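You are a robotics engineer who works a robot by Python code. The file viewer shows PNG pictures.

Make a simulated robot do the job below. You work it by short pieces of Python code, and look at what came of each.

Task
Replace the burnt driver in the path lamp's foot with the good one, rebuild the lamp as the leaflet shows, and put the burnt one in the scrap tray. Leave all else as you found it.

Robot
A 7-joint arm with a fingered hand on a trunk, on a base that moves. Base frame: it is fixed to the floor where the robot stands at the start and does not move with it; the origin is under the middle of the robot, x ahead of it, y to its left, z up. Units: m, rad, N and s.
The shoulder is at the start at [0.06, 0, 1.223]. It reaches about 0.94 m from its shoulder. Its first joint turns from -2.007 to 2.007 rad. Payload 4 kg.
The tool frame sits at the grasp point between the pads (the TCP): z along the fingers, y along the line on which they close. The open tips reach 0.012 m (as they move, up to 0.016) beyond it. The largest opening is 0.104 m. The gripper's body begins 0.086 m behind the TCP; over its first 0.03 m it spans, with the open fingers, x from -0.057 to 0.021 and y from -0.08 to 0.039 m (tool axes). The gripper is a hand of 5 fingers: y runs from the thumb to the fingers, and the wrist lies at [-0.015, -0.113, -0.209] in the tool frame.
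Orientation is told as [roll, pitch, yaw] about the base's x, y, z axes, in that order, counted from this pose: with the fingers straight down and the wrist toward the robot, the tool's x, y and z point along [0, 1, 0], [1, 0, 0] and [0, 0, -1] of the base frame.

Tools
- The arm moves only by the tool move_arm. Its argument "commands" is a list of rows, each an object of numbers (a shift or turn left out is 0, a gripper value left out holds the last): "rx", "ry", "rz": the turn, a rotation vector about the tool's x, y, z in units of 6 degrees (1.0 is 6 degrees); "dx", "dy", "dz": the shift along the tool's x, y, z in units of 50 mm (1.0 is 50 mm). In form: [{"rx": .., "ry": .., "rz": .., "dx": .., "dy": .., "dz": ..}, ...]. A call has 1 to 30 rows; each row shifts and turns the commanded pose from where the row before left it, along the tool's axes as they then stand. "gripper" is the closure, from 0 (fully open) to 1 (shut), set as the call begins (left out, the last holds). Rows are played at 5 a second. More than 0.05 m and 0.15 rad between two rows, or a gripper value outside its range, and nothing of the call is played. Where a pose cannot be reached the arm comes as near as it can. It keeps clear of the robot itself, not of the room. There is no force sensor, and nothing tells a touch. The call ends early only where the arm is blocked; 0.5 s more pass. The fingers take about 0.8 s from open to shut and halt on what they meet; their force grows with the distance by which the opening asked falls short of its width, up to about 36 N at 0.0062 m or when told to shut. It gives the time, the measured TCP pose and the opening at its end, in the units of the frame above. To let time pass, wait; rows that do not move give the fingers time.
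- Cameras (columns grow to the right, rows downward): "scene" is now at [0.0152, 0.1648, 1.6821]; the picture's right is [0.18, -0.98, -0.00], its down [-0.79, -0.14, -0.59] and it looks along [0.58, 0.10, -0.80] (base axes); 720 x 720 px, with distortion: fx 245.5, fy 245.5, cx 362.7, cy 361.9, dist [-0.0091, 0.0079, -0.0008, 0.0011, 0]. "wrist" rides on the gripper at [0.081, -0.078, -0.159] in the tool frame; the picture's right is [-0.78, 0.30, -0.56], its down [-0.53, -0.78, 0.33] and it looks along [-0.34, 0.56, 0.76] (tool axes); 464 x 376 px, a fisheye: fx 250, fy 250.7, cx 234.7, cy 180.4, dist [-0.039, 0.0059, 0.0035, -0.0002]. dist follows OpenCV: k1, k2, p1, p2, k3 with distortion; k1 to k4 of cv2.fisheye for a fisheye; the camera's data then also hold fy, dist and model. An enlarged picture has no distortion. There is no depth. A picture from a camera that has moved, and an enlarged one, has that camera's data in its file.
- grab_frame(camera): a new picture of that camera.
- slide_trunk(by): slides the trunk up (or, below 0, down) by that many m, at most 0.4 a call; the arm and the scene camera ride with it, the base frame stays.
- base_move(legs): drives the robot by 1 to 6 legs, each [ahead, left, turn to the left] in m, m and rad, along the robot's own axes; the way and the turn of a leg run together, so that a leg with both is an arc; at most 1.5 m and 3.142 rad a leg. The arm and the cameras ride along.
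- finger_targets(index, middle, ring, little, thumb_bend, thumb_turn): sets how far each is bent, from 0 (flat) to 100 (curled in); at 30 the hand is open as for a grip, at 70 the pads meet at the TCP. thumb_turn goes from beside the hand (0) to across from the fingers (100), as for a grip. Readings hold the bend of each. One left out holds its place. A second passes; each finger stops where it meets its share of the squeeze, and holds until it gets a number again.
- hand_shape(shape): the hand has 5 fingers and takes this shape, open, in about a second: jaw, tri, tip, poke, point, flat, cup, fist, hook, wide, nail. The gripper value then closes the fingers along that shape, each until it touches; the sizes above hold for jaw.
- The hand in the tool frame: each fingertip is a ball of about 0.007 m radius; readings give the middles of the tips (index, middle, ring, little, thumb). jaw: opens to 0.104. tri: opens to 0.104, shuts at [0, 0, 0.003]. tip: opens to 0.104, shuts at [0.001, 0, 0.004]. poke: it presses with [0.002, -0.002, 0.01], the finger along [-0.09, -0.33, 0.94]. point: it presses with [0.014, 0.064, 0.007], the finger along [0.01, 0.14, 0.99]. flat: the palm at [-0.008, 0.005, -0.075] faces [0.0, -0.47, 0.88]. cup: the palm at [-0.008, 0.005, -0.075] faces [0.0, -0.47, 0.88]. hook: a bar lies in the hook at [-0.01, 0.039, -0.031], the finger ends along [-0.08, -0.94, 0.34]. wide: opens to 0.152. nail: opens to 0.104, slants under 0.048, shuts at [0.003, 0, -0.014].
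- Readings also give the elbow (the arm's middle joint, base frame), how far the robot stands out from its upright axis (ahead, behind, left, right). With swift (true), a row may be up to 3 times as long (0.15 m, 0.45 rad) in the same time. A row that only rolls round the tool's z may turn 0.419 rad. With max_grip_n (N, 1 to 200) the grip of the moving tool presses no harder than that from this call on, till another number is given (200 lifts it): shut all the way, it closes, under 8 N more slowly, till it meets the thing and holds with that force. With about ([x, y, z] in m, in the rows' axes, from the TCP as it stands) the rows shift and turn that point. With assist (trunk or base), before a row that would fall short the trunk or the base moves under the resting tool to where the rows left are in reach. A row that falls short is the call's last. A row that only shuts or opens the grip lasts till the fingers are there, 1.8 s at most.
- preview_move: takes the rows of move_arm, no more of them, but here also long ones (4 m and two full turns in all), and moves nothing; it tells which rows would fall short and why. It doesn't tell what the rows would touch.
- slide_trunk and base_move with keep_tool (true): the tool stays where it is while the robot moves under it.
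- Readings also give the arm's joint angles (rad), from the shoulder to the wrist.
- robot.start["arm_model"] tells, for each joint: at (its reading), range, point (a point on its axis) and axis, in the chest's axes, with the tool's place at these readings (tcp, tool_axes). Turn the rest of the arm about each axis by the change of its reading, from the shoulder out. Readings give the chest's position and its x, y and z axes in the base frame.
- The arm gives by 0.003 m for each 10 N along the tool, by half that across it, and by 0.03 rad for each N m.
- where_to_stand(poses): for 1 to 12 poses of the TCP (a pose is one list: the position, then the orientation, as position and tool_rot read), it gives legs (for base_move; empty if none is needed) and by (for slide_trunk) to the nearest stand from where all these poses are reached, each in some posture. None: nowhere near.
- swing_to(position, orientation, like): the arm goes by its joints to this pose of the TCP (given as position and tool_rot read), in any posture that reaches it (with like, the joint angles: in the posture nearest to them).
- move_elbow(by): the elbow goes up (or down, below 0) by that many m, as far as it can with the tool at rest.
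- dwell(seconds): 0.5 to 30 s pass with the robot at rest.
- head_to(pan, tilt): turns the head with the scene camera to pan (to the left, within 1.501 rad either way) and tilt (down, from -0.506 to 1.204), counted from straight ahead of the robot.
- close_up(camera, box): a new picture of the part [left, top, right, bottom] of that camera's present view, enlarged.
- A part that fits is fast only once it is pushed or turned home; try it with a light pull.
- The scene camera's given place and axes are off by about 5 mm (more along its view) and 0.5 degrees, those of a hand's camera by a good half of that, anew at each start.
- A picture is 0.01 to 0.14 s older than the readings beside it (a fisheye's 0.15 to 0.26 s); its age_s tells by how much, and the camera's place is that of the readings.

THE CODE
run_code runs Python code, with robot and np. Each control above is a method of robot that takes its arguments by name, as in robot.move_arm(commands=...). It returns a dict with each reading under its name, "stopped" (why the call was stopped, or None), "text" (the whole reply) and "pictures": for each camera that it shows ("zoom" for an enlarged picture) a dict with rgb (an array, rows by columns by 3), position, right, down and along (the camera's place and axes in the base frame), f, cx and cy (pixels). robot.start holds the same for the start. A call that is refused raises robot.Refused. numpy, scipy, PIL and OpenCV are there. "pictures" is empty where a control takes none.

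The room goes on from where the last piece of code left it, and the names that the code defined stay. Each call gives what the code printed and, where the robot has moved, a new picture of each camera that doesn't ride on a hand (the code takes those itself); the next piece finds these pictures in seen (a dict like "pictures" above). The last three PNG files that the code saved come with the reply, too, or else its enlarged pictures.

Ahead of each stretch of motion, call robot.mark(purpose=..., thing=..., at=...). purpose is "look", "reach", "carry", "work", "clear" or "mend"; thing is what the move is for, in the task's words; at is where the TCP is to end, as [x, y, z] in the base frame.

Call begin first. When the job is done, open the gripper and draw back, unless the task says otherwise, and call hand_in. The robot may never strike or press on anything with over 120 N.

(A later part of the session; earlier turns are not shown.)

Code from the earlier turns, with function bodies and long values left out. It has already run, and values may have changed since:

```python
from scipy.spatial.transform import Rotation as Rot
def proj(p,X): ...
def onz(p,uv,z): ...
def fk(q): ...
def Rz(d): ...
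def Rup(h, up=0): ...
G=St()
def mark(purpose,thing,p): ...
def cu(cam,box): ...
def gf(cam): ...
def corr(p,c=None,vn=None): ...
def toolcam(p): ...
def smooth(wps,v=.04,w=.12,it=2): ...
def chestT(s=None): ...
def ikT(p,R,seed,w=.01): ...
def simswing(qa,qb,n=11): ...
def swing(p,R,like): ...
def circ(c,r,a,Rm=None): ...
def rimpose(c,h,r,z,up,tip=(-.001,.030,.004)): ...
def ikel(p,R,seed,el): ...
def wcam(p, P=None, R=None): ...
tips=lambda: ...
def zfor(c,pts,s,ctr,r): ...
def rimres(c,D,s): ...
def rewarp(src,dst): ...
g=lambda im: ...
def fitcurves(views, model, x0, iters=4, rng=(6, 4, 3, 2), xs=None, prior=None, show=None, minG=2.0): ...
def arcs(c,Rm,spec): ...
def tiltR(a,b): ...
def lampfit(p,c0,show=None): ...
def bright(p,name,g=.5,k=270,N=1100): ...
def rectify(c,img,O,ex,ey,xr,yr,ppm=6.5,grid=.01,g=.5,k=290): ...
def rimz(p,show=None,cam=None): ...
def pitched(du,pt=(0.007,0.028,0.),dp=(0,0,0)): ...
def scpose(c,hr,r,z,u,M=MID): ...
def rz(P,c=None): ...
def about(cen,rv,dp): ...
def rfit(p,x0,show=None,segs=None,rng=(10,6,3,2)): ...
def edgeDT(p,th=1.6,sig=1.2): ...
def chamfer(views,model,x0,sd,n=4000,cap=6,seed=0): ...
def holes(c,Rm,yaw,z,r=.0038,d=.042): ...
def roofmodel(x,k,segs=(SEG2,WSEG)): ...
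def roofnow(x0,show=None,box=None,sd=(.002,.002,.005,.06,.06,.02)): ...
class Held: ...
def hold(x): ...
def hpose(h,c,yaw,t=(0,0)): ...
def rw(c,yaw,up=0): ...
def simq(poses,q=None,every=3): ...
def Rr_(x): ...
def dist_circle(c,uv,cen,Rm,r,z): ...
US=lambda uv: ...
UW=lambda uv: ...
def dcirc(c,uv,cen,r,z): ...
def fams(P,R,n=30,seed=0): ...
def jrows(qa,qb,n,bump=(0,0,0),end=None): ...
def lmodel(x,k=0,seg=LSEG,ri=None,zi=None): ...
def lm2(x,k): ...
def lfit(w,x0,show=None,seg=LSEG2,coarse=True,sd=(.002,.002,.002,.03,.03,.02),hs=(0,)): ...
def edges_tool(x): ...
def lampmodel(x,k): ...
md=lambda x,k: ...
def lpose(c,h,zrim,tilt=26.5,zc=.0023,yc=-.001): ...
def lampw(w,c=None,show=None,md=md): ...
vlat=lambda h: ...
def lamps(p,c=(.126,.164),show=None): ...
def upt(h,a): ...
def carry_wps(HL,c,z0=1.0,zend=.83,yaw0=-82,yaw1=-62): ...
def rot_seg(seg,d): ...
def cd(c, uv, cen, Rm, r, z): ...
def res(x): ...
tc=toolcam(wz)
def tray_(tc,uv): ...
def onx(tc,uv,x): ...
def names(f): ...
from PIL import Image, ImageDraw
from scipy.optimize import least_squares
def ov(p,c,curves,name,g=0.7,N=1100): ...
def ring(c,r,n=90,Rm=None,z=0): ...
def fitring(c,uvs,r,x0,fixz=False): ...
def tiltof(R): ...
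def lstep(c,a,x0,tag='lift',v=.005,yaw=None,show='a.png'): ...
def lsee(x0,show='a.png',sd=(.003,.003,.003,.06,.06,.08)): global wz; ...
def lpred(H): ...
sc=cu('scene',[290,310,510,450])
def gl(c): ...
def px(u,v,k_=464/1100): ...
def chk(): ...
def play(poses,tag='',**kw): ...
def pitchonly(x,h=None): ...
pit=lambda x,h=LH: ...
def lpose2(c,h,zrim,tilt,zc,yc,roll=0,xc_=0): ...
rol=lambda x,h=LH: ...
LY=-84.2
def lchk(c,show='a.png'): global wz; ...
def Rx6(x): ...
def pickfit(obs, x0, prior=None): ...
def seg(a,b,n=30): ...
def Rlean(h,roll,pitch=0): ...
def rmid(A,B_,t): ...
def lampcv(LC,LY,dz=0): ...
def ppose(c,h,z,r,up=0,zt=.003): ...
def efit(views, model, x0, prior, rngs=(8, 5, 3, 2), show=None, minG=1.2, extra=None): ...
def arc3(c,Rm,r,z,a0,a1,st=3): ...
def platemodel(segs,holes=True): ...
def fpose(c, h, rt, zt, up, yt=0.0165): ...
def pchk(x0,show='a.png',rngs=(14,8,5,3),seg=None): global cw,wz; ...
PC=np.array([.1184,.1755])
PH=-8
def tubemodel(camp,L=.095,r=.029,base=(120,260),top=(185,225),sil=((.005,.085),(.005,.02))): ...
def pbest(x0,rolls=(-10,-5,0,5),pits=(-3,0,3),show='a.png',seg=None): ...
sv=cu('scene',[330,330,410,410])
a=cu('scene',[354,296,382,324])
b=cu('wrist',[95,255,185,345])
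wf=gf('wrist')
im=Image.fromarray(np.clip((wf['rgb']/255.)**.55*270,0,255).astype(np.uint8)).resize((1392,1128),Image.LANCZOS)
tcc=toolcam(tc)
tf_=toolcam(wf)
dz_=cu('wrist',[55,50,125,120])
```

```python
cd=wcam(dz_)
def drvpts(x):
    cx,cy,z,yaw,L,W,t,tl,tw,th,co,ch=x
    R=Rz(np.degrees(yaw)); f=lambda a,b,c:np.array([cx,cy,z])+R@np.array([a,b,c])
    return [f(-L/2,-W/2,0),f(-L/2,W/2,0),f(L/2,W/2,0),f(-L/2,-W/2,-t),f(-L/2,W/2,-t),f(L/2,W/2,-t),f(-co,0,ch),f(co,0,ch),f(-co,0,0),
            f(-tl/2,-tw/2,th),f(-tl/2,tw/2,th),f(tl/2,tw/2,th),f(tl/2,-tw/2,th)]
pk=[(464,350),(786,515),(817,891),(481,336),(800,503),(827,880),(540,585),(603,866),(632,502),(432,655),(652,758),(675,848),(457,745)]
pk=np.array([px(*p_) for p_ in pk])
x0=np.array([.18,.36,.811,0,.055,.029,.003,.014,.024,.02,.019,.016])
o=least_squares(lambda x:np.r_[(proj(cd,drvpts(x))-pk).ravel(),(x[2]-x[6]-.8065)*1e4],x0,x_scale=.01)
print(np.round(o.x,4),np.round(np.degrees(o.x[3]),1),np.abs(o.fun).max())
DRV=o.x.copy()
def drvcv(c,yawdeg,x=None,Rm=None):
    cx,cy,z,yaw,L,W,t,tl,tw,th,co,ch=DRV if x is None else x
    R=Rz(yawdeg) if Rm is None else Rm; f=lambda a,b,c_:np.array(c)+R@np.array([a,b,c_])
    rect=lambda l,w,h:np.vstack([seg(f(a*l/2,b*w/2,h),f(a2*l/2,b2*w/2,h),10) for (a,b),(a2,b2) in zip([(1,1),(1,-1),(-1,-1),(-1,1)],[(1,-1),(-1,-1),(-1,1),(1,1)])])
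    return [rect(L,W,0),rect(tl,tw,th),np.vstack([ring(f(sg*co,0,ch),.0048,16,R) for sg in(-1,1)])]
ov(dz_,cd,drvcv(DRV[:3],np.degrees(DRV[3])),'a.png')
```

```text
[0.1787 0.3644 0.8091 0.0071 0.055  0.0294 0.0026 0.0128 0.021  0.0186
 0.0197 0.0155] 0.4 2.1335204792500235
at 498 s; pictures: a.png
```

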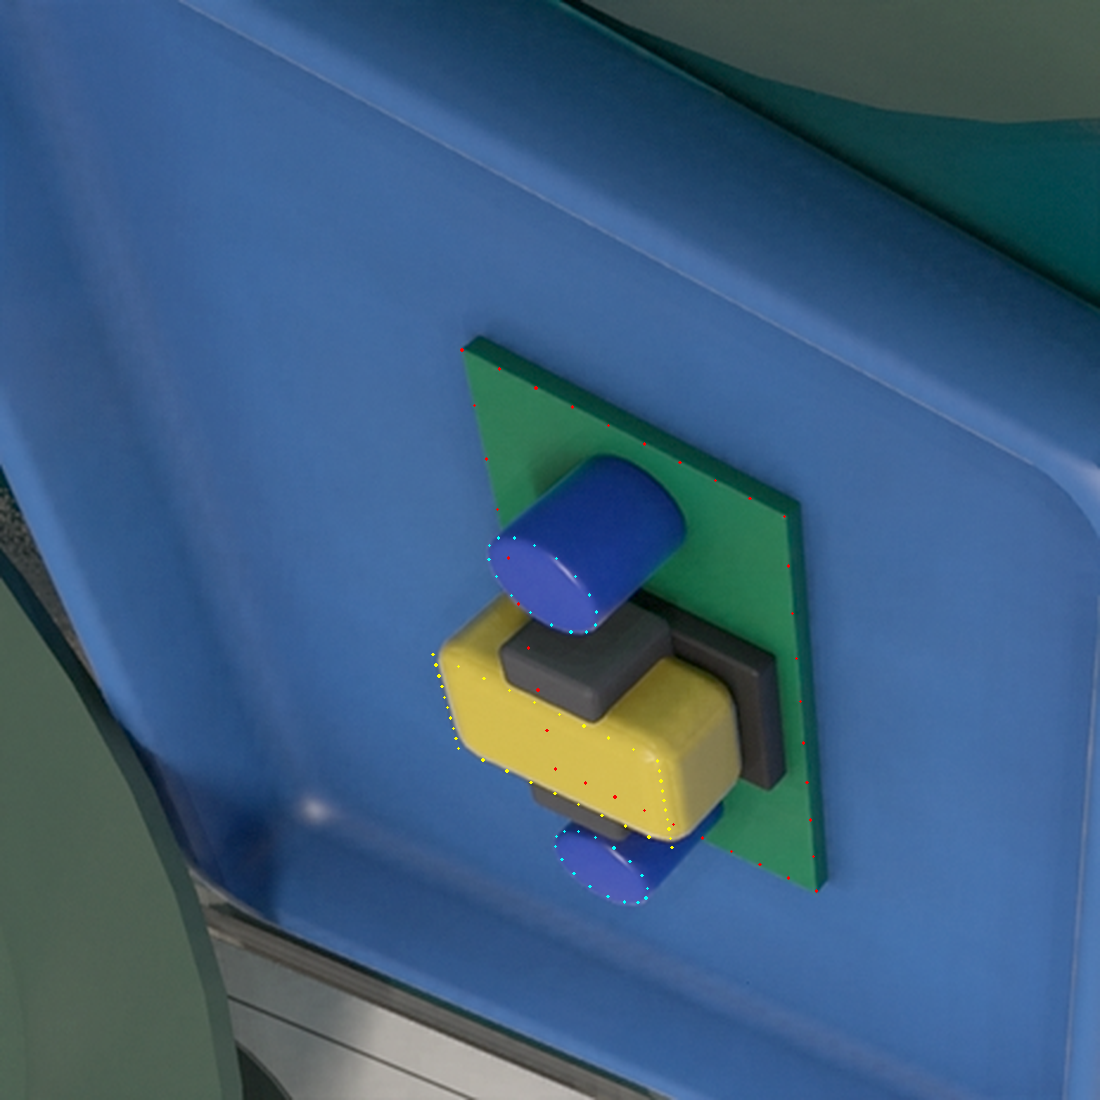

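```python
def handcaps(op,others='curl'):
    # capsules (a,b,r) in the tool frame for 'tip' pinch at opening op
    y=op/2+.007; d=y-.0285
    it=np.array([0,y,.0045]); idp=np.array([.002,.034+.8*d,-.0135]); ip=np.array([.005,.0386+.5*d,-.036]); im_=np.array([.009,.035,-.072])
    tt=np.array([0,-y,.0034]); ti=np.array([0,-.038-.85*d,-.0156]); tm=np.array([0,-.043-.55*d,-.046]); tb=np.array([-.002,-.035,-.098])
    C=[(it,idp,.007,'itip'),(idp,ip,.008,'i2'),(ip,im_,.009,'i1'),(tt,ti,.0075,'ttip'),(ti,tm,.009,'t2'),(tm+(tb-tm)*.35,tb,.017,'t1'),(tm,tb,.011,'t1b')]
    M=[np.array(v) for v in([-.009,.037,-.07],[-.028,.036,-.074],[-.047,.033,-.078])]
    if others=='curl':
        F=[([-.010,.0294,-.0334],[-.010,.0045,-.031],[-.009,-.004,-.047]),([-.027,.0227,-.0397],[-.026,0,-.038],[-.025,-.0067,-.055]),([-.043,.018,-.05],[-.04,0,-.047],[-.037,-.0076,-.062])]
    elif others=='flat':
        F=[([-.010,.068,-.052],[-.010,.09,-.04],[-.011,.106,-.03]),([-.029,.066,-.057],[-.03,.087,-.045],[-.031,.102,-.036]),([-.049,.058,-.064],[-.051,.075,-.055],[-.053,.089,-.047])]
    for m_,f_,nm in zip(M,F,'mrl'):
        a,b,c=[np.array(v) for v in f_]; C+=[(m_,a,.009,nm+'1'),(a,b,.008,nm+'2'),(b,c,.007,nm+'3')]
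    for x_ in(.008,-.006,-.02,-.032,-.045):
        C.append((np.array([x_,.031 if x_>-.04 else .029,-.078]),np.array([x_,-.045,-.118]),.013,'palm'))
    C.append((np.array([-.015,-.07,-.15]),np.array([-.015,-.113,-.209]),.045,'wrist'))
    C.append((np.array([.088,-.088,-.172]),np.array([0,-.1,-.18]),.02,'cam'))
    P=[];Rr=[];N=[]
    for a,b,r,nm in C:
        n=max(2,int(np.linalg.norm(b-a)/.004)+1)
        for t_ in np.linspace(0,1,n): P.append(a+(b-a)*t_);Rr.append(r);N.append(nm)
    return np.array(P),np.array(Rr),np.array(N)
def clear(H,p,R,c=np.zeros(2),ly=-90.,detail=False):
    P,Rr,N=H; W=P@R.T+p; u=np.array([np.cos(np.radians(ly)),np.sin(np.radians(ly))]); out={}
    for nm,sg in(('rodR',1),('rodL',-1)):
        out[nm]=np.sqrt(((W[:,:2]-c-sg*.0425*u)**2).sum(1)+np.maximum(W[:,2]-.966,0)**2)-Rr-.0025
    r=np.linalg.norm(W[:,:2]-c,axis=1)
    out['wall']=np.sqrt(np.maximum(np.abs(r-.0555)-.0025,0)**2+np.maximum(W[:,2]-.8446,0)**2)-Rr
    out['table']=W[:,2]-Rr-np.where(r<.08,.812,.803)
    if detail: return {k:(round(float(v.min()*1e3),1),str(N[v.argmin()])) for k,v in out.items()}
    return min(v.min() for v in out.values())
def gpose(gp,h,roll,pitch):
    R=Rlean(h,roll,pitch); return np.array(gp)-R@np.array([0,0,.004]),R
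print(np.round(Rlean(0,-22),2)); print(np.round(Rlean(0,0,20),2))
ZG=.832
for others in('curl','flat'):
  for nm,op,gps,hs,phs in[('trafo',.0215+.008,[(0,y_) for y_ in(-.003,0,.003)],range(-15,16,5),range(-15,19,3)),
                        ('capL',.0096+.008,[(0,.0197)],range(-20,21,5),range(-20,21,4)),('capR',.0096+.008,[(0,-.0197)],range(-20,21,5),range(-20,21,4)),
                        ('cap2cap-90',.049+.005,[(0,0)],range(-100,-79,5),range(-8,9,4)),('cap2cap+90',.049+.005,[(0,0)],range(80,101,5),range(-8,9,4))]:
    H_=handcaps(op,others); res_=[]
    for g_ in gps:
        for h in hs:
            for ph in phs:
                for ro in range(-66,67,3):
                    res_.append((clear(H_,*gpose([*g_,ZG],h,ro,ph)),g_,h,ro,ph))
    res_.sort(key=lambda r:-r[0]); b_=res_[0]
    print(others,nm,np.round(b_[0]*1e3,1),b_[1:],clear(H_,*gpose([*b_[1],ZG],*b_[2:]),detail=True))
```

```text
[[ 0.    1.    0.  ]
 [ 0.93  0.   -0.37]
 [-0.37  0.   -0.93]]
[[ 0.    0.94  0.34]
 [ 1.    0.    0.  ]
 [ 0.    0.34 -0.94]]
curl trafo 1.1 ((0, -0.003), 5, -12, -3) {'rodR': (1.1, 'palm'), 'rodL': (1.4, 'palm'), 'wall': (14.0, 't2'), 'table': (11.4, 'itip')}
curl capL 0.6 ((0, 0.0197), -20, 12, 16) {'rodR': (0.9, 'palm'), 'rodL': (12.0, 'ttip'), 'wall': (0.6, 't2'), 'table': (8.8, 'ttip')}
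curl capR 3.3 ((0, -0.0197), 15, 27, -8) {'rodR': (3.4, 'm3'), 'rodL': (49.4, 'itip'), 'wall': (3.3, 'm1'), 'table': (10.6, 'itip')}
curl cap2cap-90 -2.0 ((0, 0), -95, -39, 4) {'rodR': (-1.9, 'itip'), 'rodL': (-2.0, 'ttip'), 'wall': (-1.7, 't2'), 'table': (11.1, 'ttip')}
curl cap2cap+90 -2.0 ((0, 0), 85, -39, 4) {'rodR': (-2.0, 'ttip'), 'rodL': (-1.9, 'itip'), 'wall': (-1.7, 't2'), 'table': (11.1, 'ttip')}
flat trafo 8.6 ((0, 0), 5, 45, -6) {'rodR': (8.7, 't1'), 'rodL': (34.7, 'itip'), 'wall': (8.6, 'i2'), 'table': (11.0, 'itip')}
flat capL 4.4 ((0, 0.0197), 15, 57, 4) {'rodR': (4.4, 'palm'), 'rodL': (15.1, 'itip'), 'wall': (5.3, 'palm'), 'table': (8.6, 'l3')}
flat capR 6.2 ((0, -0.0197), 0, 30, -8) {'rodR': (7.0, 'palm'), 'rodL': (53.3, 'itip'), 'wall': (6.2, 'i2'), 'table': (10.7, 'itip')}
flat cap2cap-90 -2.0 ((0, 0), -95, 45, -8) {'rodR': (-2.0, 'itip'), 'rodL': (-1.9, 'ttip'), 'wall': (1.4, 'i2'), 'table': (9.3, 'itip')}
flat cap2cap+90 -2.0 ((0, 0), 85, 45, -8) {'rodR': (-1.9, 'ttip'), 'rodL': (-2.0, 'itip'), 'wall': (1.4, 'i2'), 'table': (9.3, 'itip')}
at 498 s; pictures: none, as the robot has not moved
```

```python
for ZG in(.828,.832,.836):
  for nm,op,hs in[('diag',.022+.008,(-48,)),('diag30',.022+.008,(-30,)),('diag60',.022+.008,(-60,)),('diag+48',.022+.008,(48,))]:
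    H_=handcaps(op,'curl'); res_=[]
    for h in hs:
        for ph in range(-24,31,2):
            for ro in range(-66,67,2):
                res_.append((clear(H_,*gpose([0,0,ZG],h,ro,ph)),h,ro,ph))
    res_.sort(key=lambda r:-r[0]); b_=res_[0]
    print(ZG,nm,np.round(b_[0]*1e3,1),b_[1:],clear(H_,*gpose([0,0,ZG],*b_[1:]),detail=True))
H_=handcaps(.03,'flat')
for ro in range(-80,-40,6): print(ro,clear(handcaps(.018,'flat'),*gpose([0,.0197,.832],0,ro,0),detail=True))
```

```text
0.828 diag 3.5 (-48, 0, 14) {'rodR': (4.0, 'r1'), 'rodL': (5.0, 'palm'), 'wall': (3.5, 't2'), 'table': (3.8, 'ttip')}
0.828 diag30 0.8 (-30, 0, 18) {'rodR': (2.3, 'palm'), 'rodL': (13.3, 'palm'), 'wall': (0.8, 't2'), 'table': (2.3, 'ttip')}
0.828 diag60 4.5 (-60, 8, 12) {'rodR': (4.5, 'm1'), 'rodL': (11.5, 't2'), 'wall': (4.8, 't2'), 'table': (4.6, 'ttip')}
0.828 diag+48 -0.3 (48, -20, 16) {'rodR': (3.1, 'palm'), 'rodL': (-0.3, 'i1'), 'wall': (1.0, 't2'), 'table': (3.3, 'ttip')}
0.832 diag 5.2 (-48, 6, 14) {'rodR': (5.8, 'palm'), 'rodL': (15.2, 'palm'), 'wall': (5.2, 't2'), 'table': (7.8, 'ttip')}
0.832 diag30 2.8 (-30, -2, 18) {'rodR': (3.3, 'palm'), 'rodL': (10.1, 'palm'), 'wall': (2.8, 't2'), 'table': (6.3, 'ttip')}
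0.832 diag60 5.2 (-60, 6, 14) {'rodR': (7.1, 'm1'), 'rodL': (8.1, 'palm'), 'wall': (5.2, 't2'), 'table': (7.8, 'ttip')}
0.832 diag+48 1.2 (48, -2, -24) {'rodR': (3.1, 'wrist'), 'rodL': (1.4, 'palm'), 'wall': (1.2, 'i1'), 'table': (3.6, 'itip')}
0.836 diag 6.1 (-48, 2, 16) {'rodR': (7.1, 'r1'), 'rodL': (8.3, 'palm'), 'wall': (6.1, 't2'), 'table': (11.0, 'ttip')}
0.836 diag30 3.6 (-30, -4, 18) {'rodR': (3.6, 'palm'), 'rodL': (7.0, 'palm'), 'wall': (4.8, 't2'), 'table': (10.3, 'ttip')}
0.836 diag60 7.1 (-60, 6, 14) {'rodR': (7.1, 'm1'), 'rodL': (8.1, 'palm'), 'wall': (7.1, 't2'), 'table': (11.8, 'ttip')}
0.836 diag+48 3.9 (48, 16, -24) {'rodR': (5.3, 'wrist'), 'rodL': (17.3, 'i2'), 'wall': (3.9, 'm1'), 'table': (8.0, 'itip')}
-80 {'rodR': (54.2, 'itip'), 'rodL': (14.1, 'i2'), 'wall': (-9.0, 't2'), 'table': (-47.1, 'cam')}
-74 {'rodR': (54.3, 'itip'), 'rodL': (14.1, 'i2'), 'wall': (-9.0, 't2'), 'table': (-27.1, 'cam')}
-68 {'rodR': (54.3, 'itip'), 'rodL': (14.2, 'i2'), 'wall': (-9.0, 't2'), 'table': (-6.7, 'cam')}
-62 {'rodR': (54.3, 'itip'), 'rodL': (14.3, 'i2'), 'wall': (-8.3, 't2'), 'table': (12.8, 'itip')}
-56 {'rodR': (54.3, 'itip'), 'rodL': (14.5, 'i2'), 'wall': (-7.4, 'i2'), 'table': (12.7, 'itip')}
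-50 {'rodR': (54.4, 'itip'), 'rodL': (5.8, 'palm'), 'wall': (-4.7, 'i2'), 'table': (12.7, 'itip')}
-44 {'rodR': (54.4, 'itip'), 'rodL': (-3.6, 'palm'), 'wall': (-1.9, 'i2'), 'table': (12.6, 'itip')}
at 498 s; pictures: none, as the robot has not moved
```

```python
u_=np.array([np.cos(np.radians(PH)),np.sin(np.radians(PH)),0])
w1_=G.p-u_*.035+[0,0,-.001]; w2_p=np.array([.085,.53,.96]); 
Rm_=G.R@Rot.from_rotvec(np.array([0,.6,.8])*np.radians(0)).as_matrix()
q_now=np.array(G.s['joint angles'])
OBS_P=np.array([.095,.205,1.01]); OBS_R=Rlean(-42,2,12)
for seed,el in [([0.08,0.56,-0.21,1.62,0.6,0.38,-0.65],[-.1,.3,1.4]),([0.08,0.56,-0.21,1.62,0.6,0.38,-0.65],[-.1,.4,1.45])]:
    qb,e,el_=ikel(OBS_P,OBS_R,seed,np.array(el)); print(np.round(qb,2),e,np.round(el_,2))
    qg,e=ikT(*gpose([*PC,.832],-42,4,15),qb); print('  grasp',np.round(qg,2),e,np.round(G.cR@fk(qg)[2][3]+chestT(),2))
ps=smooth([(w1_,G.R,.02),(np.array([.085,.535,.93]),G.R),(np.array([.08,.48,1.06]),Rup(-12,0))],v=.045)
qa=simq(ps)
qb,e,el_=ikel(OBS_P,OBS_R,[0.08,0.56,-0.21,1.62,0.6,0.38,-0.65],np.array([-.1,.33,1.42]))
simswing(qa,qb)
```

```text
[ 0.33  0.72  0.21  1.88  0.58 -0.37 -0.51] 4.399979774912692e-05 [-0.21  0.36  1.49]
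  grasp [ 0.43  1.26  0.28  1.6   0.22 -0.64 -0.33] 0.00014238868238850087 [-0.16  0.26  1.33]
[-0.11  0.74 -0.34  1.88 -0.06 -0.29  0.39] 2.2086241514987793e-05 [-0.16  0.44  1.48]
  grasp [-0.03  1.26 -0.28  1.6   0.02 -0.59  0.43] 6.231115422812487e-05 [-0.07  0.39  1.33]
0 [0.135 0.544 0.902] [ 0.04  1.34  0.65  1.99  0.28 -1.06  2.52] 0.0 elb [-0.08  0.37  1.3 ] wr [-0.07  0.57  1.02]
3 [0.088 0.522 0.961] [ 0.13  1.17  0.69  2.22  0.34 -1.12  2.53] 0.0 elb [-0.11  0.35  1.36] wr [-0.12  0.56  1.08]
6 [0.08 0.48 1.06] [ 0.24  0.8   0.81  2.35  0.59 -0.98  2.44] 0.0 elb [-0.18  0.36  1.47] wr [-0.12  0.54  1.17]
0.0 tcp [0.08 0.48 1.06] minY 0.413 minZ 1.01 maxX 0.091 wrist [-0.07  0.53  1.13] elb [-0.18  0.36  1.47]
0.1 tcp [0.096 0.464 1.054] minY 0.392 minZ 0.999 maxX 0.109 wrist [-0.05  0.51  1.12] elb [-0.18  0.36  1.47]
0.2 tcp [0.109 0.447 1.046] minY 0.377 minZ 0.989 maxX 0.123 wrist [-0.04  0.48  1.12] elb [-0.19  0.36  1.47]
0.3 tcp [0.12  0.428 1.038] minY 0.366 minZ 0.984 maxX 0.133 wrist [-0.03  0.46  1.12] elb [-0.19  0.37  1.47]
0.4 tcp [0.127 0.406 1.029] minY 0.334 minZ 0.986 maxX 0.138 wrist [-0.02  0.43  1.11] elb [-0.19  0.37  1.48]
0.5 tcp [0.131 0.381 1.02 ] minY 0.306 minZ 0.994 maxX 0.142 wrist [-0.01  0.41  1.11] elb [-0.19  0.37  1.48]
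0.6 tcp [0.131 0.352 1.012] minY 0.281 minZ 0.997 maxX 0.145 wrist [-0.    0.38  1.12] elb [-0.19  0.38  1.48]
0.7 tcp [0.127 0.32  1.007] minY 0.248 minZ 0.996 maxX 0.144 wrist [0.   0.35 1.12] elb [-0.19  0.38  1.48]
0.8 tcp [0.12  0.284 1.004] minY 0.208 minZ 0.991 maxX 0.14 wrist [0.01 0.32 1.13] elb [-0.19  0.38  1.48]
0.9 tcp [0.109 0.246 1.005] minY 0.173 minZ 0.988 maxX 0.133 wrist [0.01 0.29 1.13] elb [-0.19  0.38  1.49]
1.0 tcp [0.095 0.205 1.01 ] minY 0.141 minZ 0.991 maxX 0.134 wrist [0.01 0.26 1.14] elb [-0.19  0.39  1.49]
at 498 s; pictures: none, as the robot has not moved
```

```python
w1_=G.p-u_*.045+[0,0,-.001]
ps=smooth([(w1_,G.R,.015),(np.array([.08,.54,.935]),G.R),(np.array([.08,.48,1.07]),Rup(-12,0))],v=.045,it=1)
print(np.round([p for p,_ in ps],3))
mark('clear','grey plate',[.08,.48,1.07])
s=play(ps,'withdraw')
s=robot.hand_shape(shape='tip'); G.s=s
OBS_P=np.array([.095,.205,1.02])
qb,e,el_=ikel(OBS_P,OBS_R,[0.1,0.72,-0.05,1.88,0.3,-0.3,-0.1],np.array([-.19,.39,1.49]))
print(np.round(qb,2)); simswing(np.array(G.s['joint angles']),qb,6)
sz=cu('scene',[330,320,480,470]); bright(sz,'a.png',g=.6)
```

```text
[[0.141 0.544 0.901]
 [0.129 0.545 0.901]
 [0.115 0.547 0.902]
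 [0.099 0.545 0.913]
 [0.085 0.536 0.941]
 [0.08  0.521 0.977]
 [0.08  0.505 1.014]
 [0.08  0.49  1.047]
 [0.08  0.48  1.07 ]]
withdraw t 500.6 stop None pos [0.0794 0.477  1.0667] err mm [-0.6 -3.  -3.3] rot [-0.05  0.15  0.05] open 0.017 q [ 0.27  0.76  0.83  2.35  0.61 -0.94  2.42] elb [-0.19  0.36  1.47]
[ 0.15  0.68 -0.01  1.88  0.4  -0.3  -0.22]
0.0 tcp [0.079 0.477 1.069] minY 0.41 minZ 1.019 maxX 0.09 wrist [-0.07  0.52  1.14] elb [-0.19  0.36  1.48]
0.2 tcp [0.109 0.445 1.055] minY 0.374 minZ 0.998 maxX 0.123 wrist [-0.04  0.48  1.13] elb [-0.19  0.37  1.48]
0.4 tcp [0.127 0.404 1.037] minY 0.333 minZ 0.995 maxX 0.138 wrist [-0.02  0.43  1.12] elb [-0.19  0.37  1.48]
0.6 tcp [0.131 0.351 1.021] minY 0.28 minZ 1.005 maxX 0.144 wrist [-0.    0.38  1.12] elb [-0.19  0.38  1.49]
0.8 tcp [0.119 0.284 1.013] minY 0.208 minZ 1.0 maxX 0.14 wrist [0.01 0.32 1.13] elb [-0.19  0.39  1.49]
1.0 tcp [0.095 0.205 1.02 ] minY 0.141 minZ 1.001 maxX 0.134 wrist [0.01 0.26 1.15] elb [-0.2   0.39  1.49]
at 502 s; pictures: scene, a.png
```

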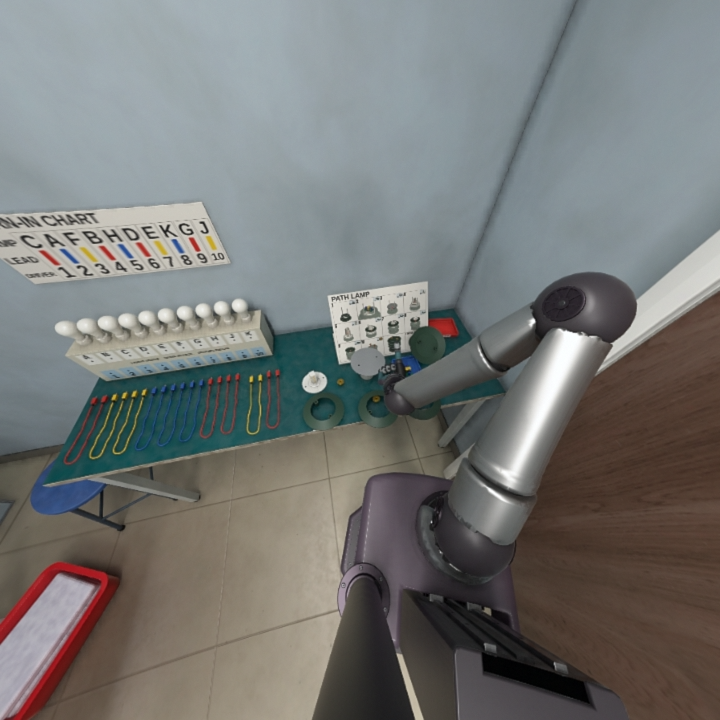

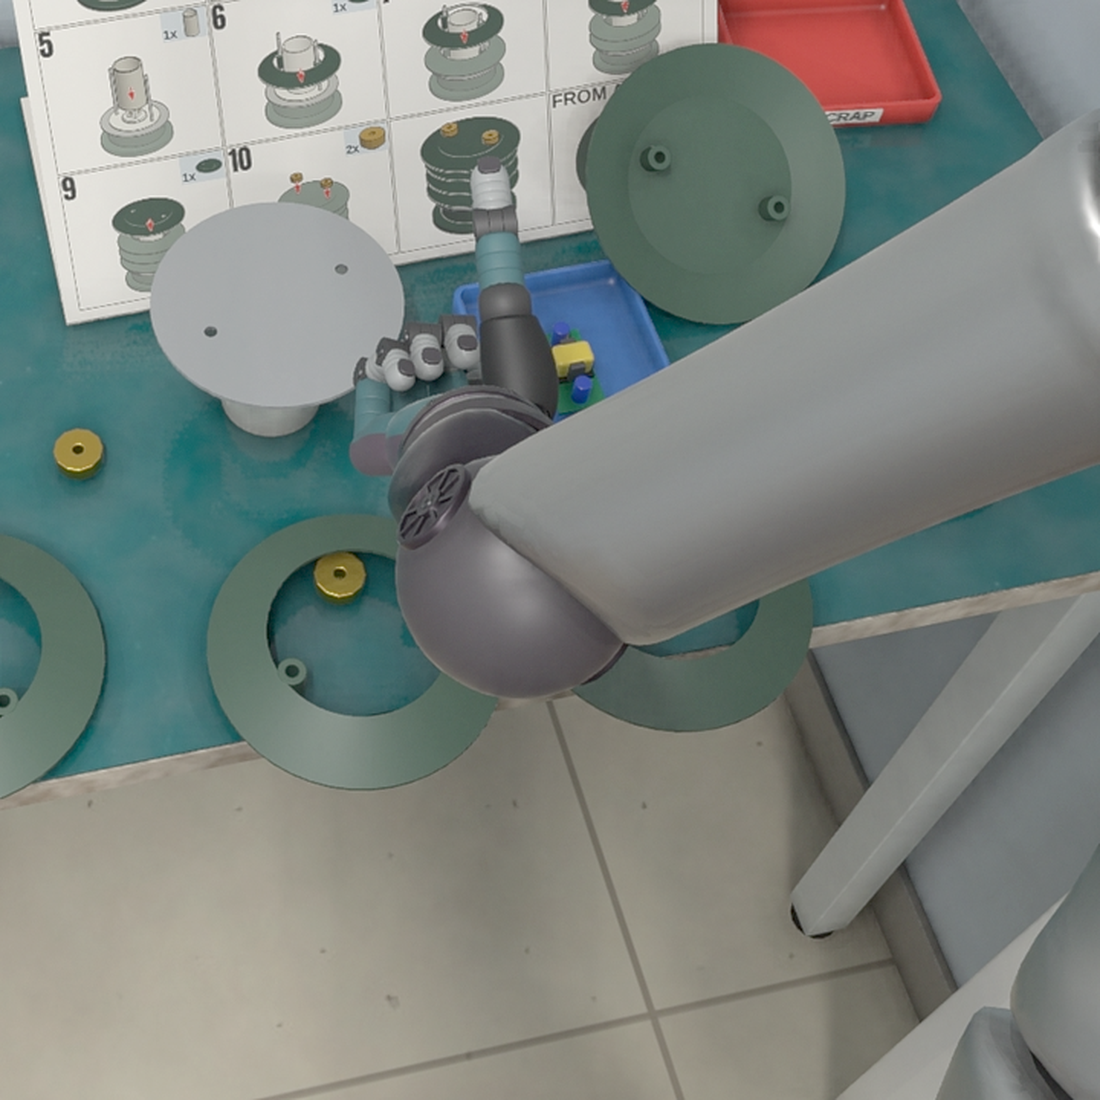

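```python
hs1=cu('scene',[372,335,412,390])
mark('reach','burnt driver',OBS_P)
s=swing(OBS_P,OBS_R,qb)
wz=cu('wrist',[120,90,320,290]); cw=wcam(wz); bright(wz,'a.png',g=.6)
wf=gf('wrist'); Image.fromarray(np.clip((wf['rgb']/255.)**.6*270,0,255).astype(np.uint8)).resize((1392,1128),Image.LANCZOS).save('b.png')
print(proj(wcam(wf),[*PC,.83]))
```

```text
swing t 508.2 stop None pos [0.0957 0.2058 1.0209] err mm [0.7 0.8 0.9] rot [ 0.07 -0.2  -0.17] open 0.0979 q [ 0.14  0.68 -0.03  1.88  0.38 -0.3  -0.2 ] elb [-0.2  0.4  1.5]
[165.9312 255.0078]
at 510 s; pictures: scene, a.png, b.png
```

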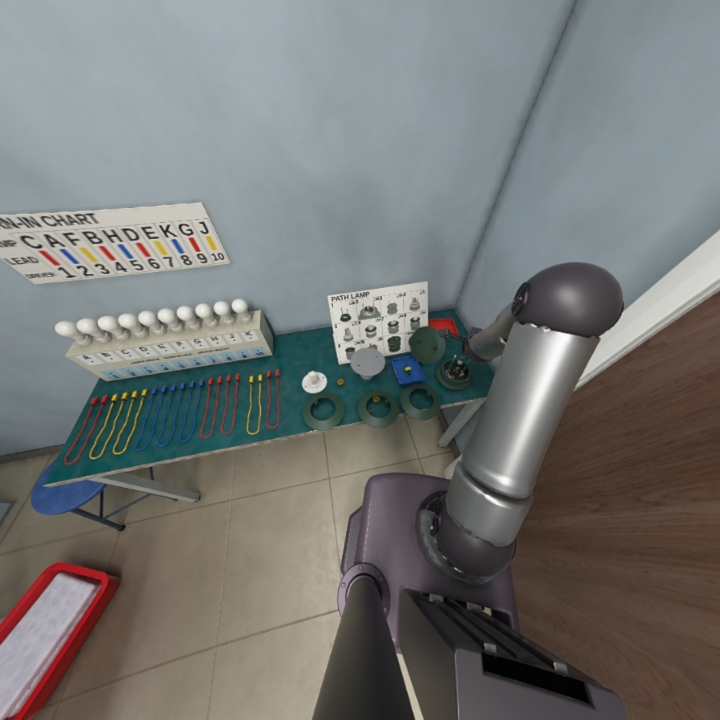

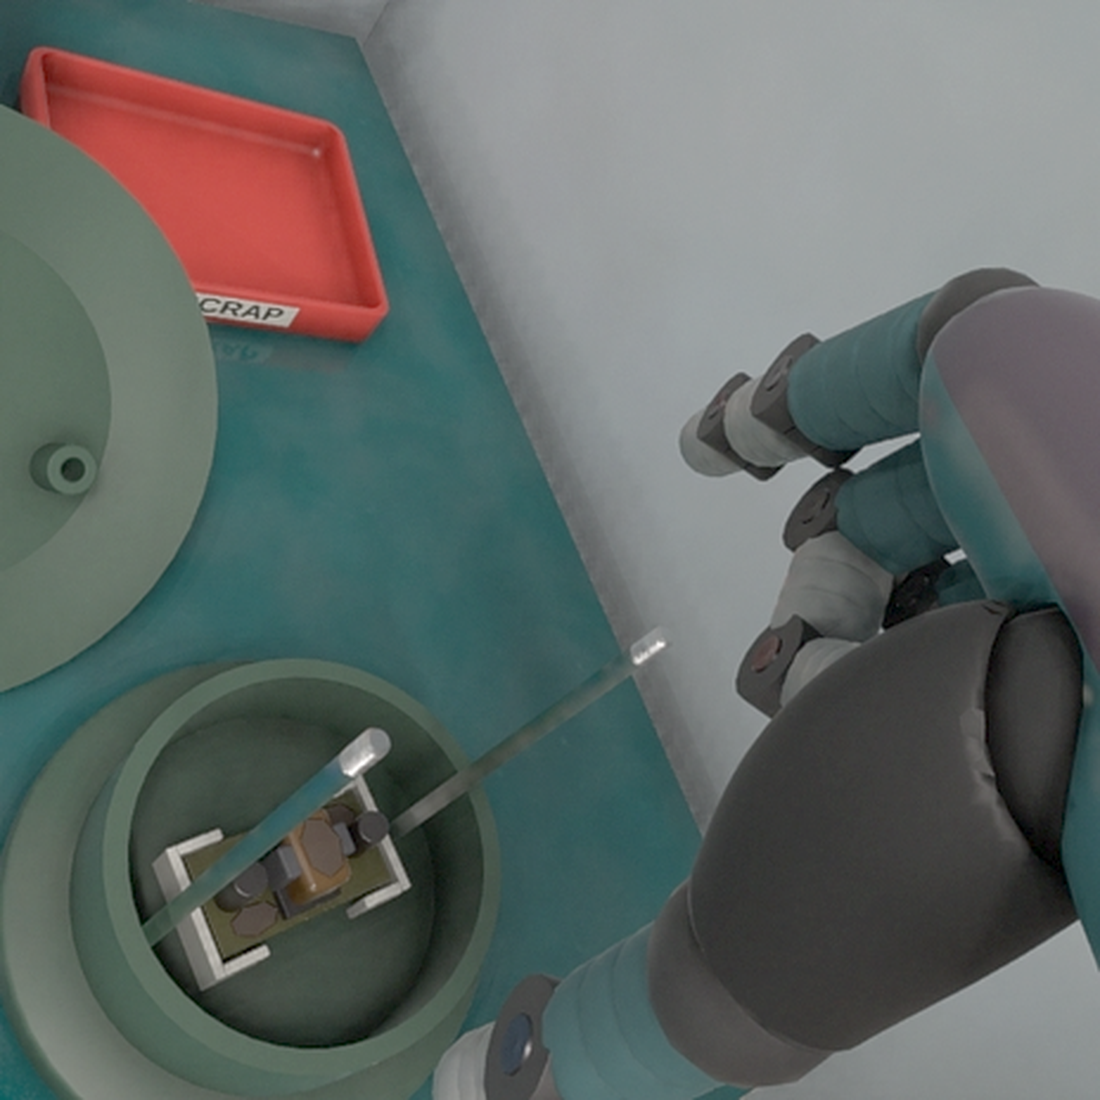

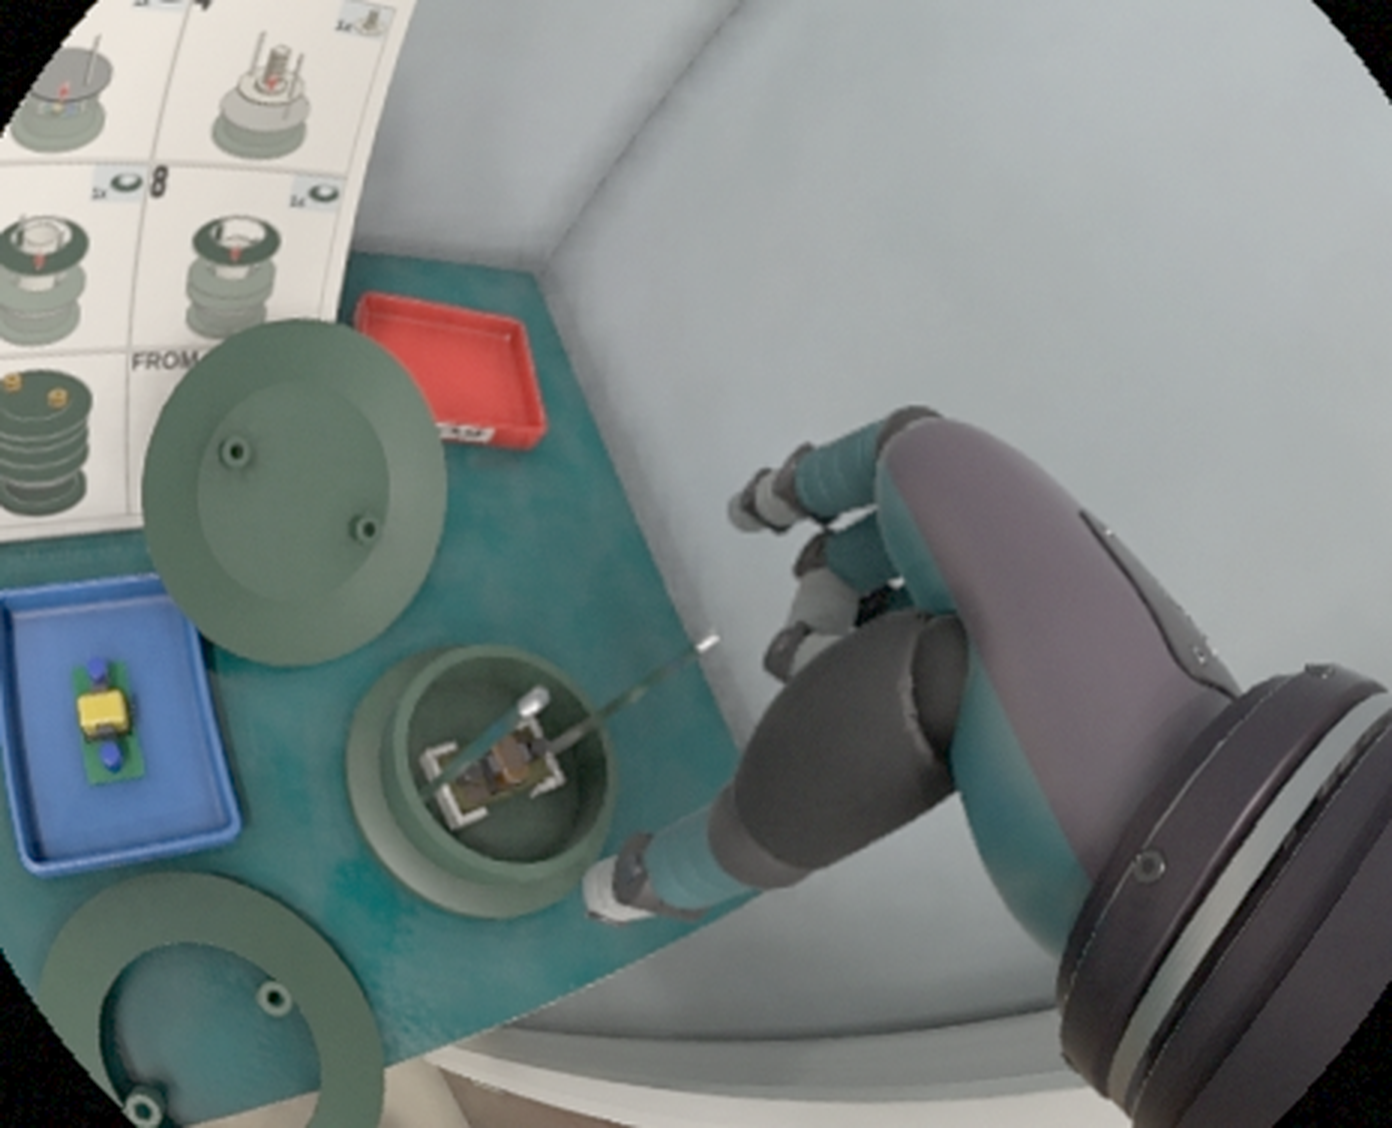

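```python
fw=cu('wrist',[125,210,205,290]); fwc=wcam(fw); bright(fw,'a.png',g=.55)
fs=cu('scene',[432,348,476,392]); fsc=corr(fs); bright(fs,'b.png',g=.55)
fw0=wz; fw0c=cw
rf_w=cu('wrist',[35,100,165,230]); gd_w=cu('wrist',[5,205,70,270])
```

```text
at 516 s; pictures: a.png, b.png
```

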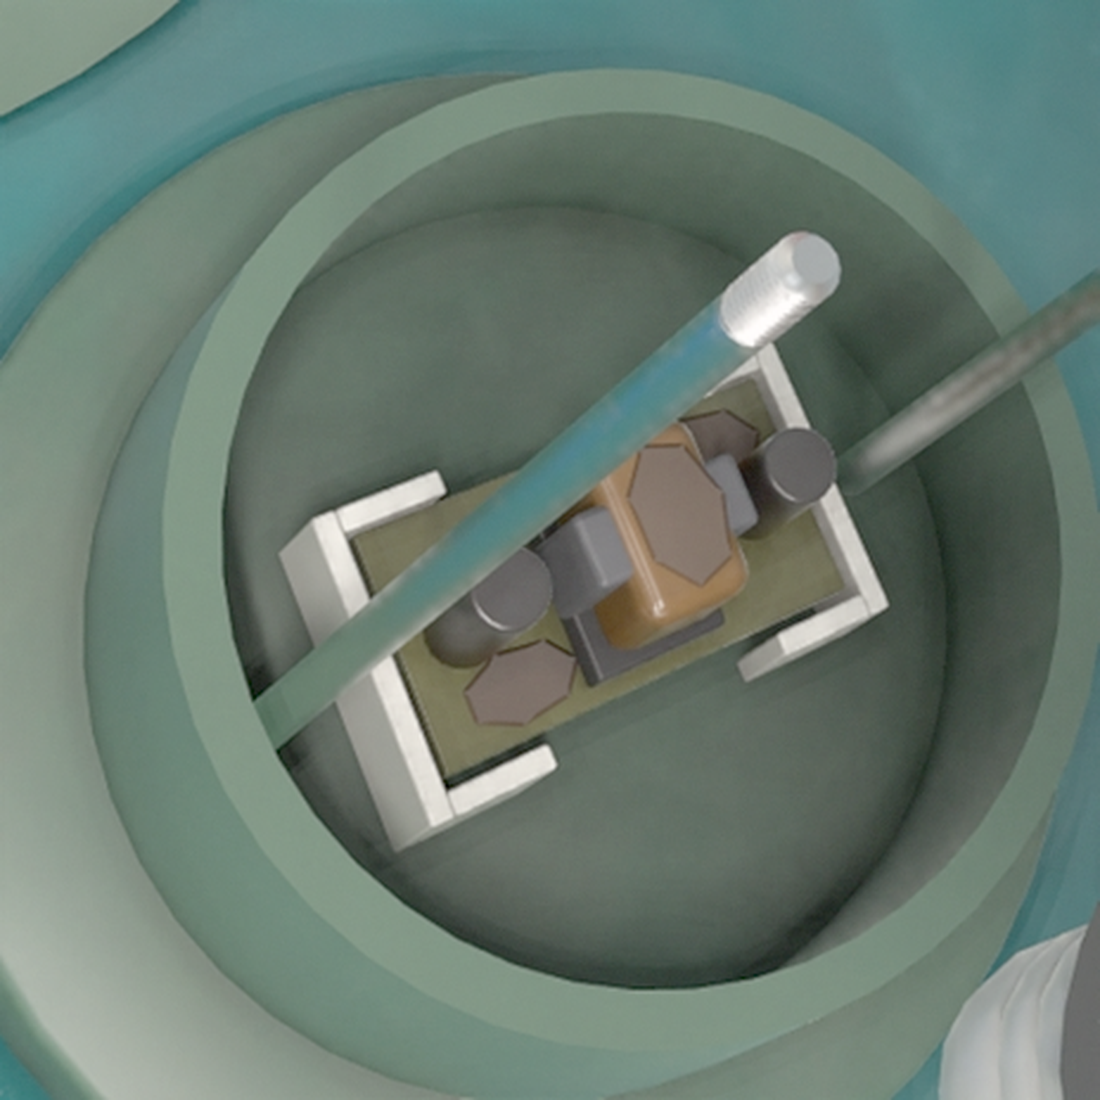

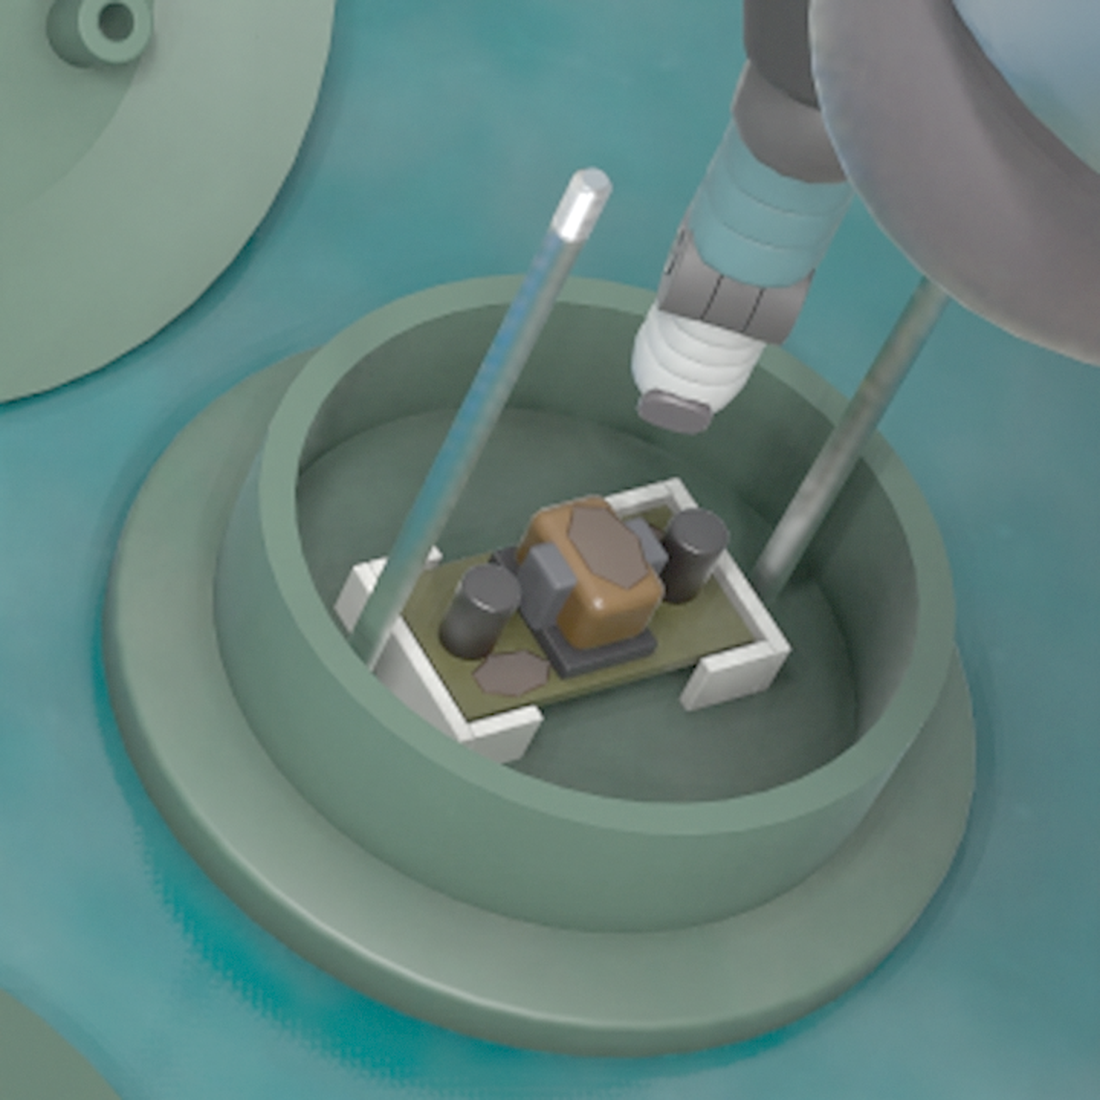

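```python
k2=720/1100
def P2(u,v): return px(u,v,k2)
names=['cx','cy','yaw','zw','ro','ri','zf','zh','hl','hw','ht','zp','rs','zt','sx','sy','sz']
x0=np.array([*PC,np.radians(LY),.8446,.058,.053,.813,.823,.031,.018,.0025,.82,.0425,.966,0,0,0])
def fm(x):
    d=dict(zip(names,x)); R=Rz(np.degrees(d['yaw'])); c=np.array([d['cx'],d['cy'],0]); return d,(lambda a,b,z:c+R@np.array([a,b,z]))
# a: along rod line (+ right), b: + far
def cres(cam,pts,c,r,z):
    P=onz(cam,np.array(pts),z); sc_=cam['f']/np.linalg.norm(np.array(cam['position'])-np.r_[c,z])
    return (np.linalg.norm(P[:,:2]-c,axis=1)-r)*sc_*.8
def res(x):
    d,f=fm(x); hl,hw,ht,zh,zf,zp,rs,zt=[d[k] for k in('hl','hw','ht','zh','zf','zp','rs','zt')]; c=np.array([d['cx'],d['cy']]); r=[]
    W=[((313,517),f(-hl,hw,zh)),((435,828),f(-hl,-hw,zh)),((888,604),f(hl,-hw,zh)),((279,553),f(-hl,hw,zf)),((396,852),f(-hl,-hw,zf)),((347,537),f(-hl+ht,hw-ht,zh)),((446,792),f(-hl+ht,-hw+ht,zh)),((861,596),f(hl-ht,-hw+ht,zh)),
       ((447,778),f(-.0275,-.0147,zp)),((843,592),f(.0275,-.0147,zp)),((756,377),f(.0275,.0147,zp)),((510,588),f(-.0197,0,zp+.0155)),((798,465),f(.0197,0,zp+.0155)),((815,262),f(-rs,0,zt)),((846,475),f(rs,0,zf))]
    r+=[proj(fwc,X)-px(*u) for u,X in W]
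    r.append(proj(fw0c,f(rs,0,zt))-px(660,637)); 
    r.append(cres(fwc,[px(*p) for p in[(163,540),(210,310),(400,122),(620,68),(850,130),(1040,320),(780,1030),(560,1040),(350,930),(210,740)]],c,d['ro'],d['zw'])*.5)
    r.append(cres(fwc,[px(*p) for p in[(223,550),(280,315),(450,152),(630,112),(820,165),(980,310),(1060,560),(990,820),(790,968),(640,989),(420,910),(275,745)]],c,d['ri'],d['zw'])*.5)
    r.append(cres(fwc,[px(*p) for p in[(540,206),(350,255),(740,255),(925,490),(945,620),(900,800)]],c,d['ri'],zf)*.5)
    cs=dict(fsc); cs['position']=np.array(fsc['position'])+x[-3:]
    S=[((354,566),f(-hl,hw,zh)),((791,650),f(hl,-hw,zh)),((678,477),f(hl,hw,zh)),((489,588),f(-.0197,0,zp+.0155)),((697,532),f(.0197,0,zp+.0155)),((591,180),f(-rs,0,zt)),((765,592),f(rs,0,zf))]
    r+=[(proj(cs,X)-P2(*u))*.6 for u,X in S]
    r.append(cres(cs,[P2(*p) for p in[(259,480),(320,350),(540,274),(790,355),(955,610),(880,770),(670,833),(420,745)]],c,d['ro'],d['zw'])*.3)
    r.append(cres(cs,[P2(*p) for p in[(296,480),(380,340),(550,302),(922,610),(860,745),(680,802),(430,715)]],c,d['ri'],d['zw'])*.3)
    r.append(x[-3:]/.003); r.append([(d['zw']-.8446)/.001])
    return np.concatenate(r)
o=least_squares(res,x0,x_scale=.01,loss='soft_l1'); FM,f_=fm(o.x); print({k:round(float(v),4) for k,v in FM.items()},np.degrees(FM['yaw']),np.median(np.abs(o.fun)),np.abs(o.fun).max())
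def footcv(c,ly):
    d=FM; R=Rz(ly); f=lambda a,b,z:np.r_[c,0]+R@np.array([a,b,z])
    rect=lambda l,w,h:np.vstack([seg(f(a*l,b*w,h),f(a2*l,b2*w,h),12) for (a,b),(a2,b2) in zip([(1,1),(1,-1),(-1,-1),(-1,1)],[(1,-1),(-1,-1),(-1,1),(1,1)])])
    return [np.vstack([ring([*c,d['zw']],d['ro']),ring([*c,d['zw']],d['ri'])]),rect(d['hl'],d['hw'],d['zh']),np.vstack([seg(f(sg*d['rs'],0,d['zf']),f(sg*d['rs'],0,d['zt']),30) for sg in(-1,1)])]
FC=np.array([FM['cx'],FM['cy']]); FY=np.degrees(FM['yaw'])
ov(fw,fwc,footcv(FC,FY)+drvcv([*FC,FM['zp']],FY),'a.png',g=.55)
```

```text
{'cx': 0.1177, 'cy': 0.175, 'yaw': -1.484, 'zw': 0.8469, 'ro': 0.0578, 'ri': 0.0518, 'zf': 0.8148, 'zh': 0.8276, 'hl': 0.0317, 'hw': 0.0189, 'ht': 0.0029, 'zp': 0.8264, 'rs': 0.0413, 'zt': 0.9633, 'sx': -0.0014, 'sy': 0.0008, 'sz': -0.0003} -85.02955035886592 0.38963362741043284 2.622821137245751
at 516 s; pictures: a.png
```

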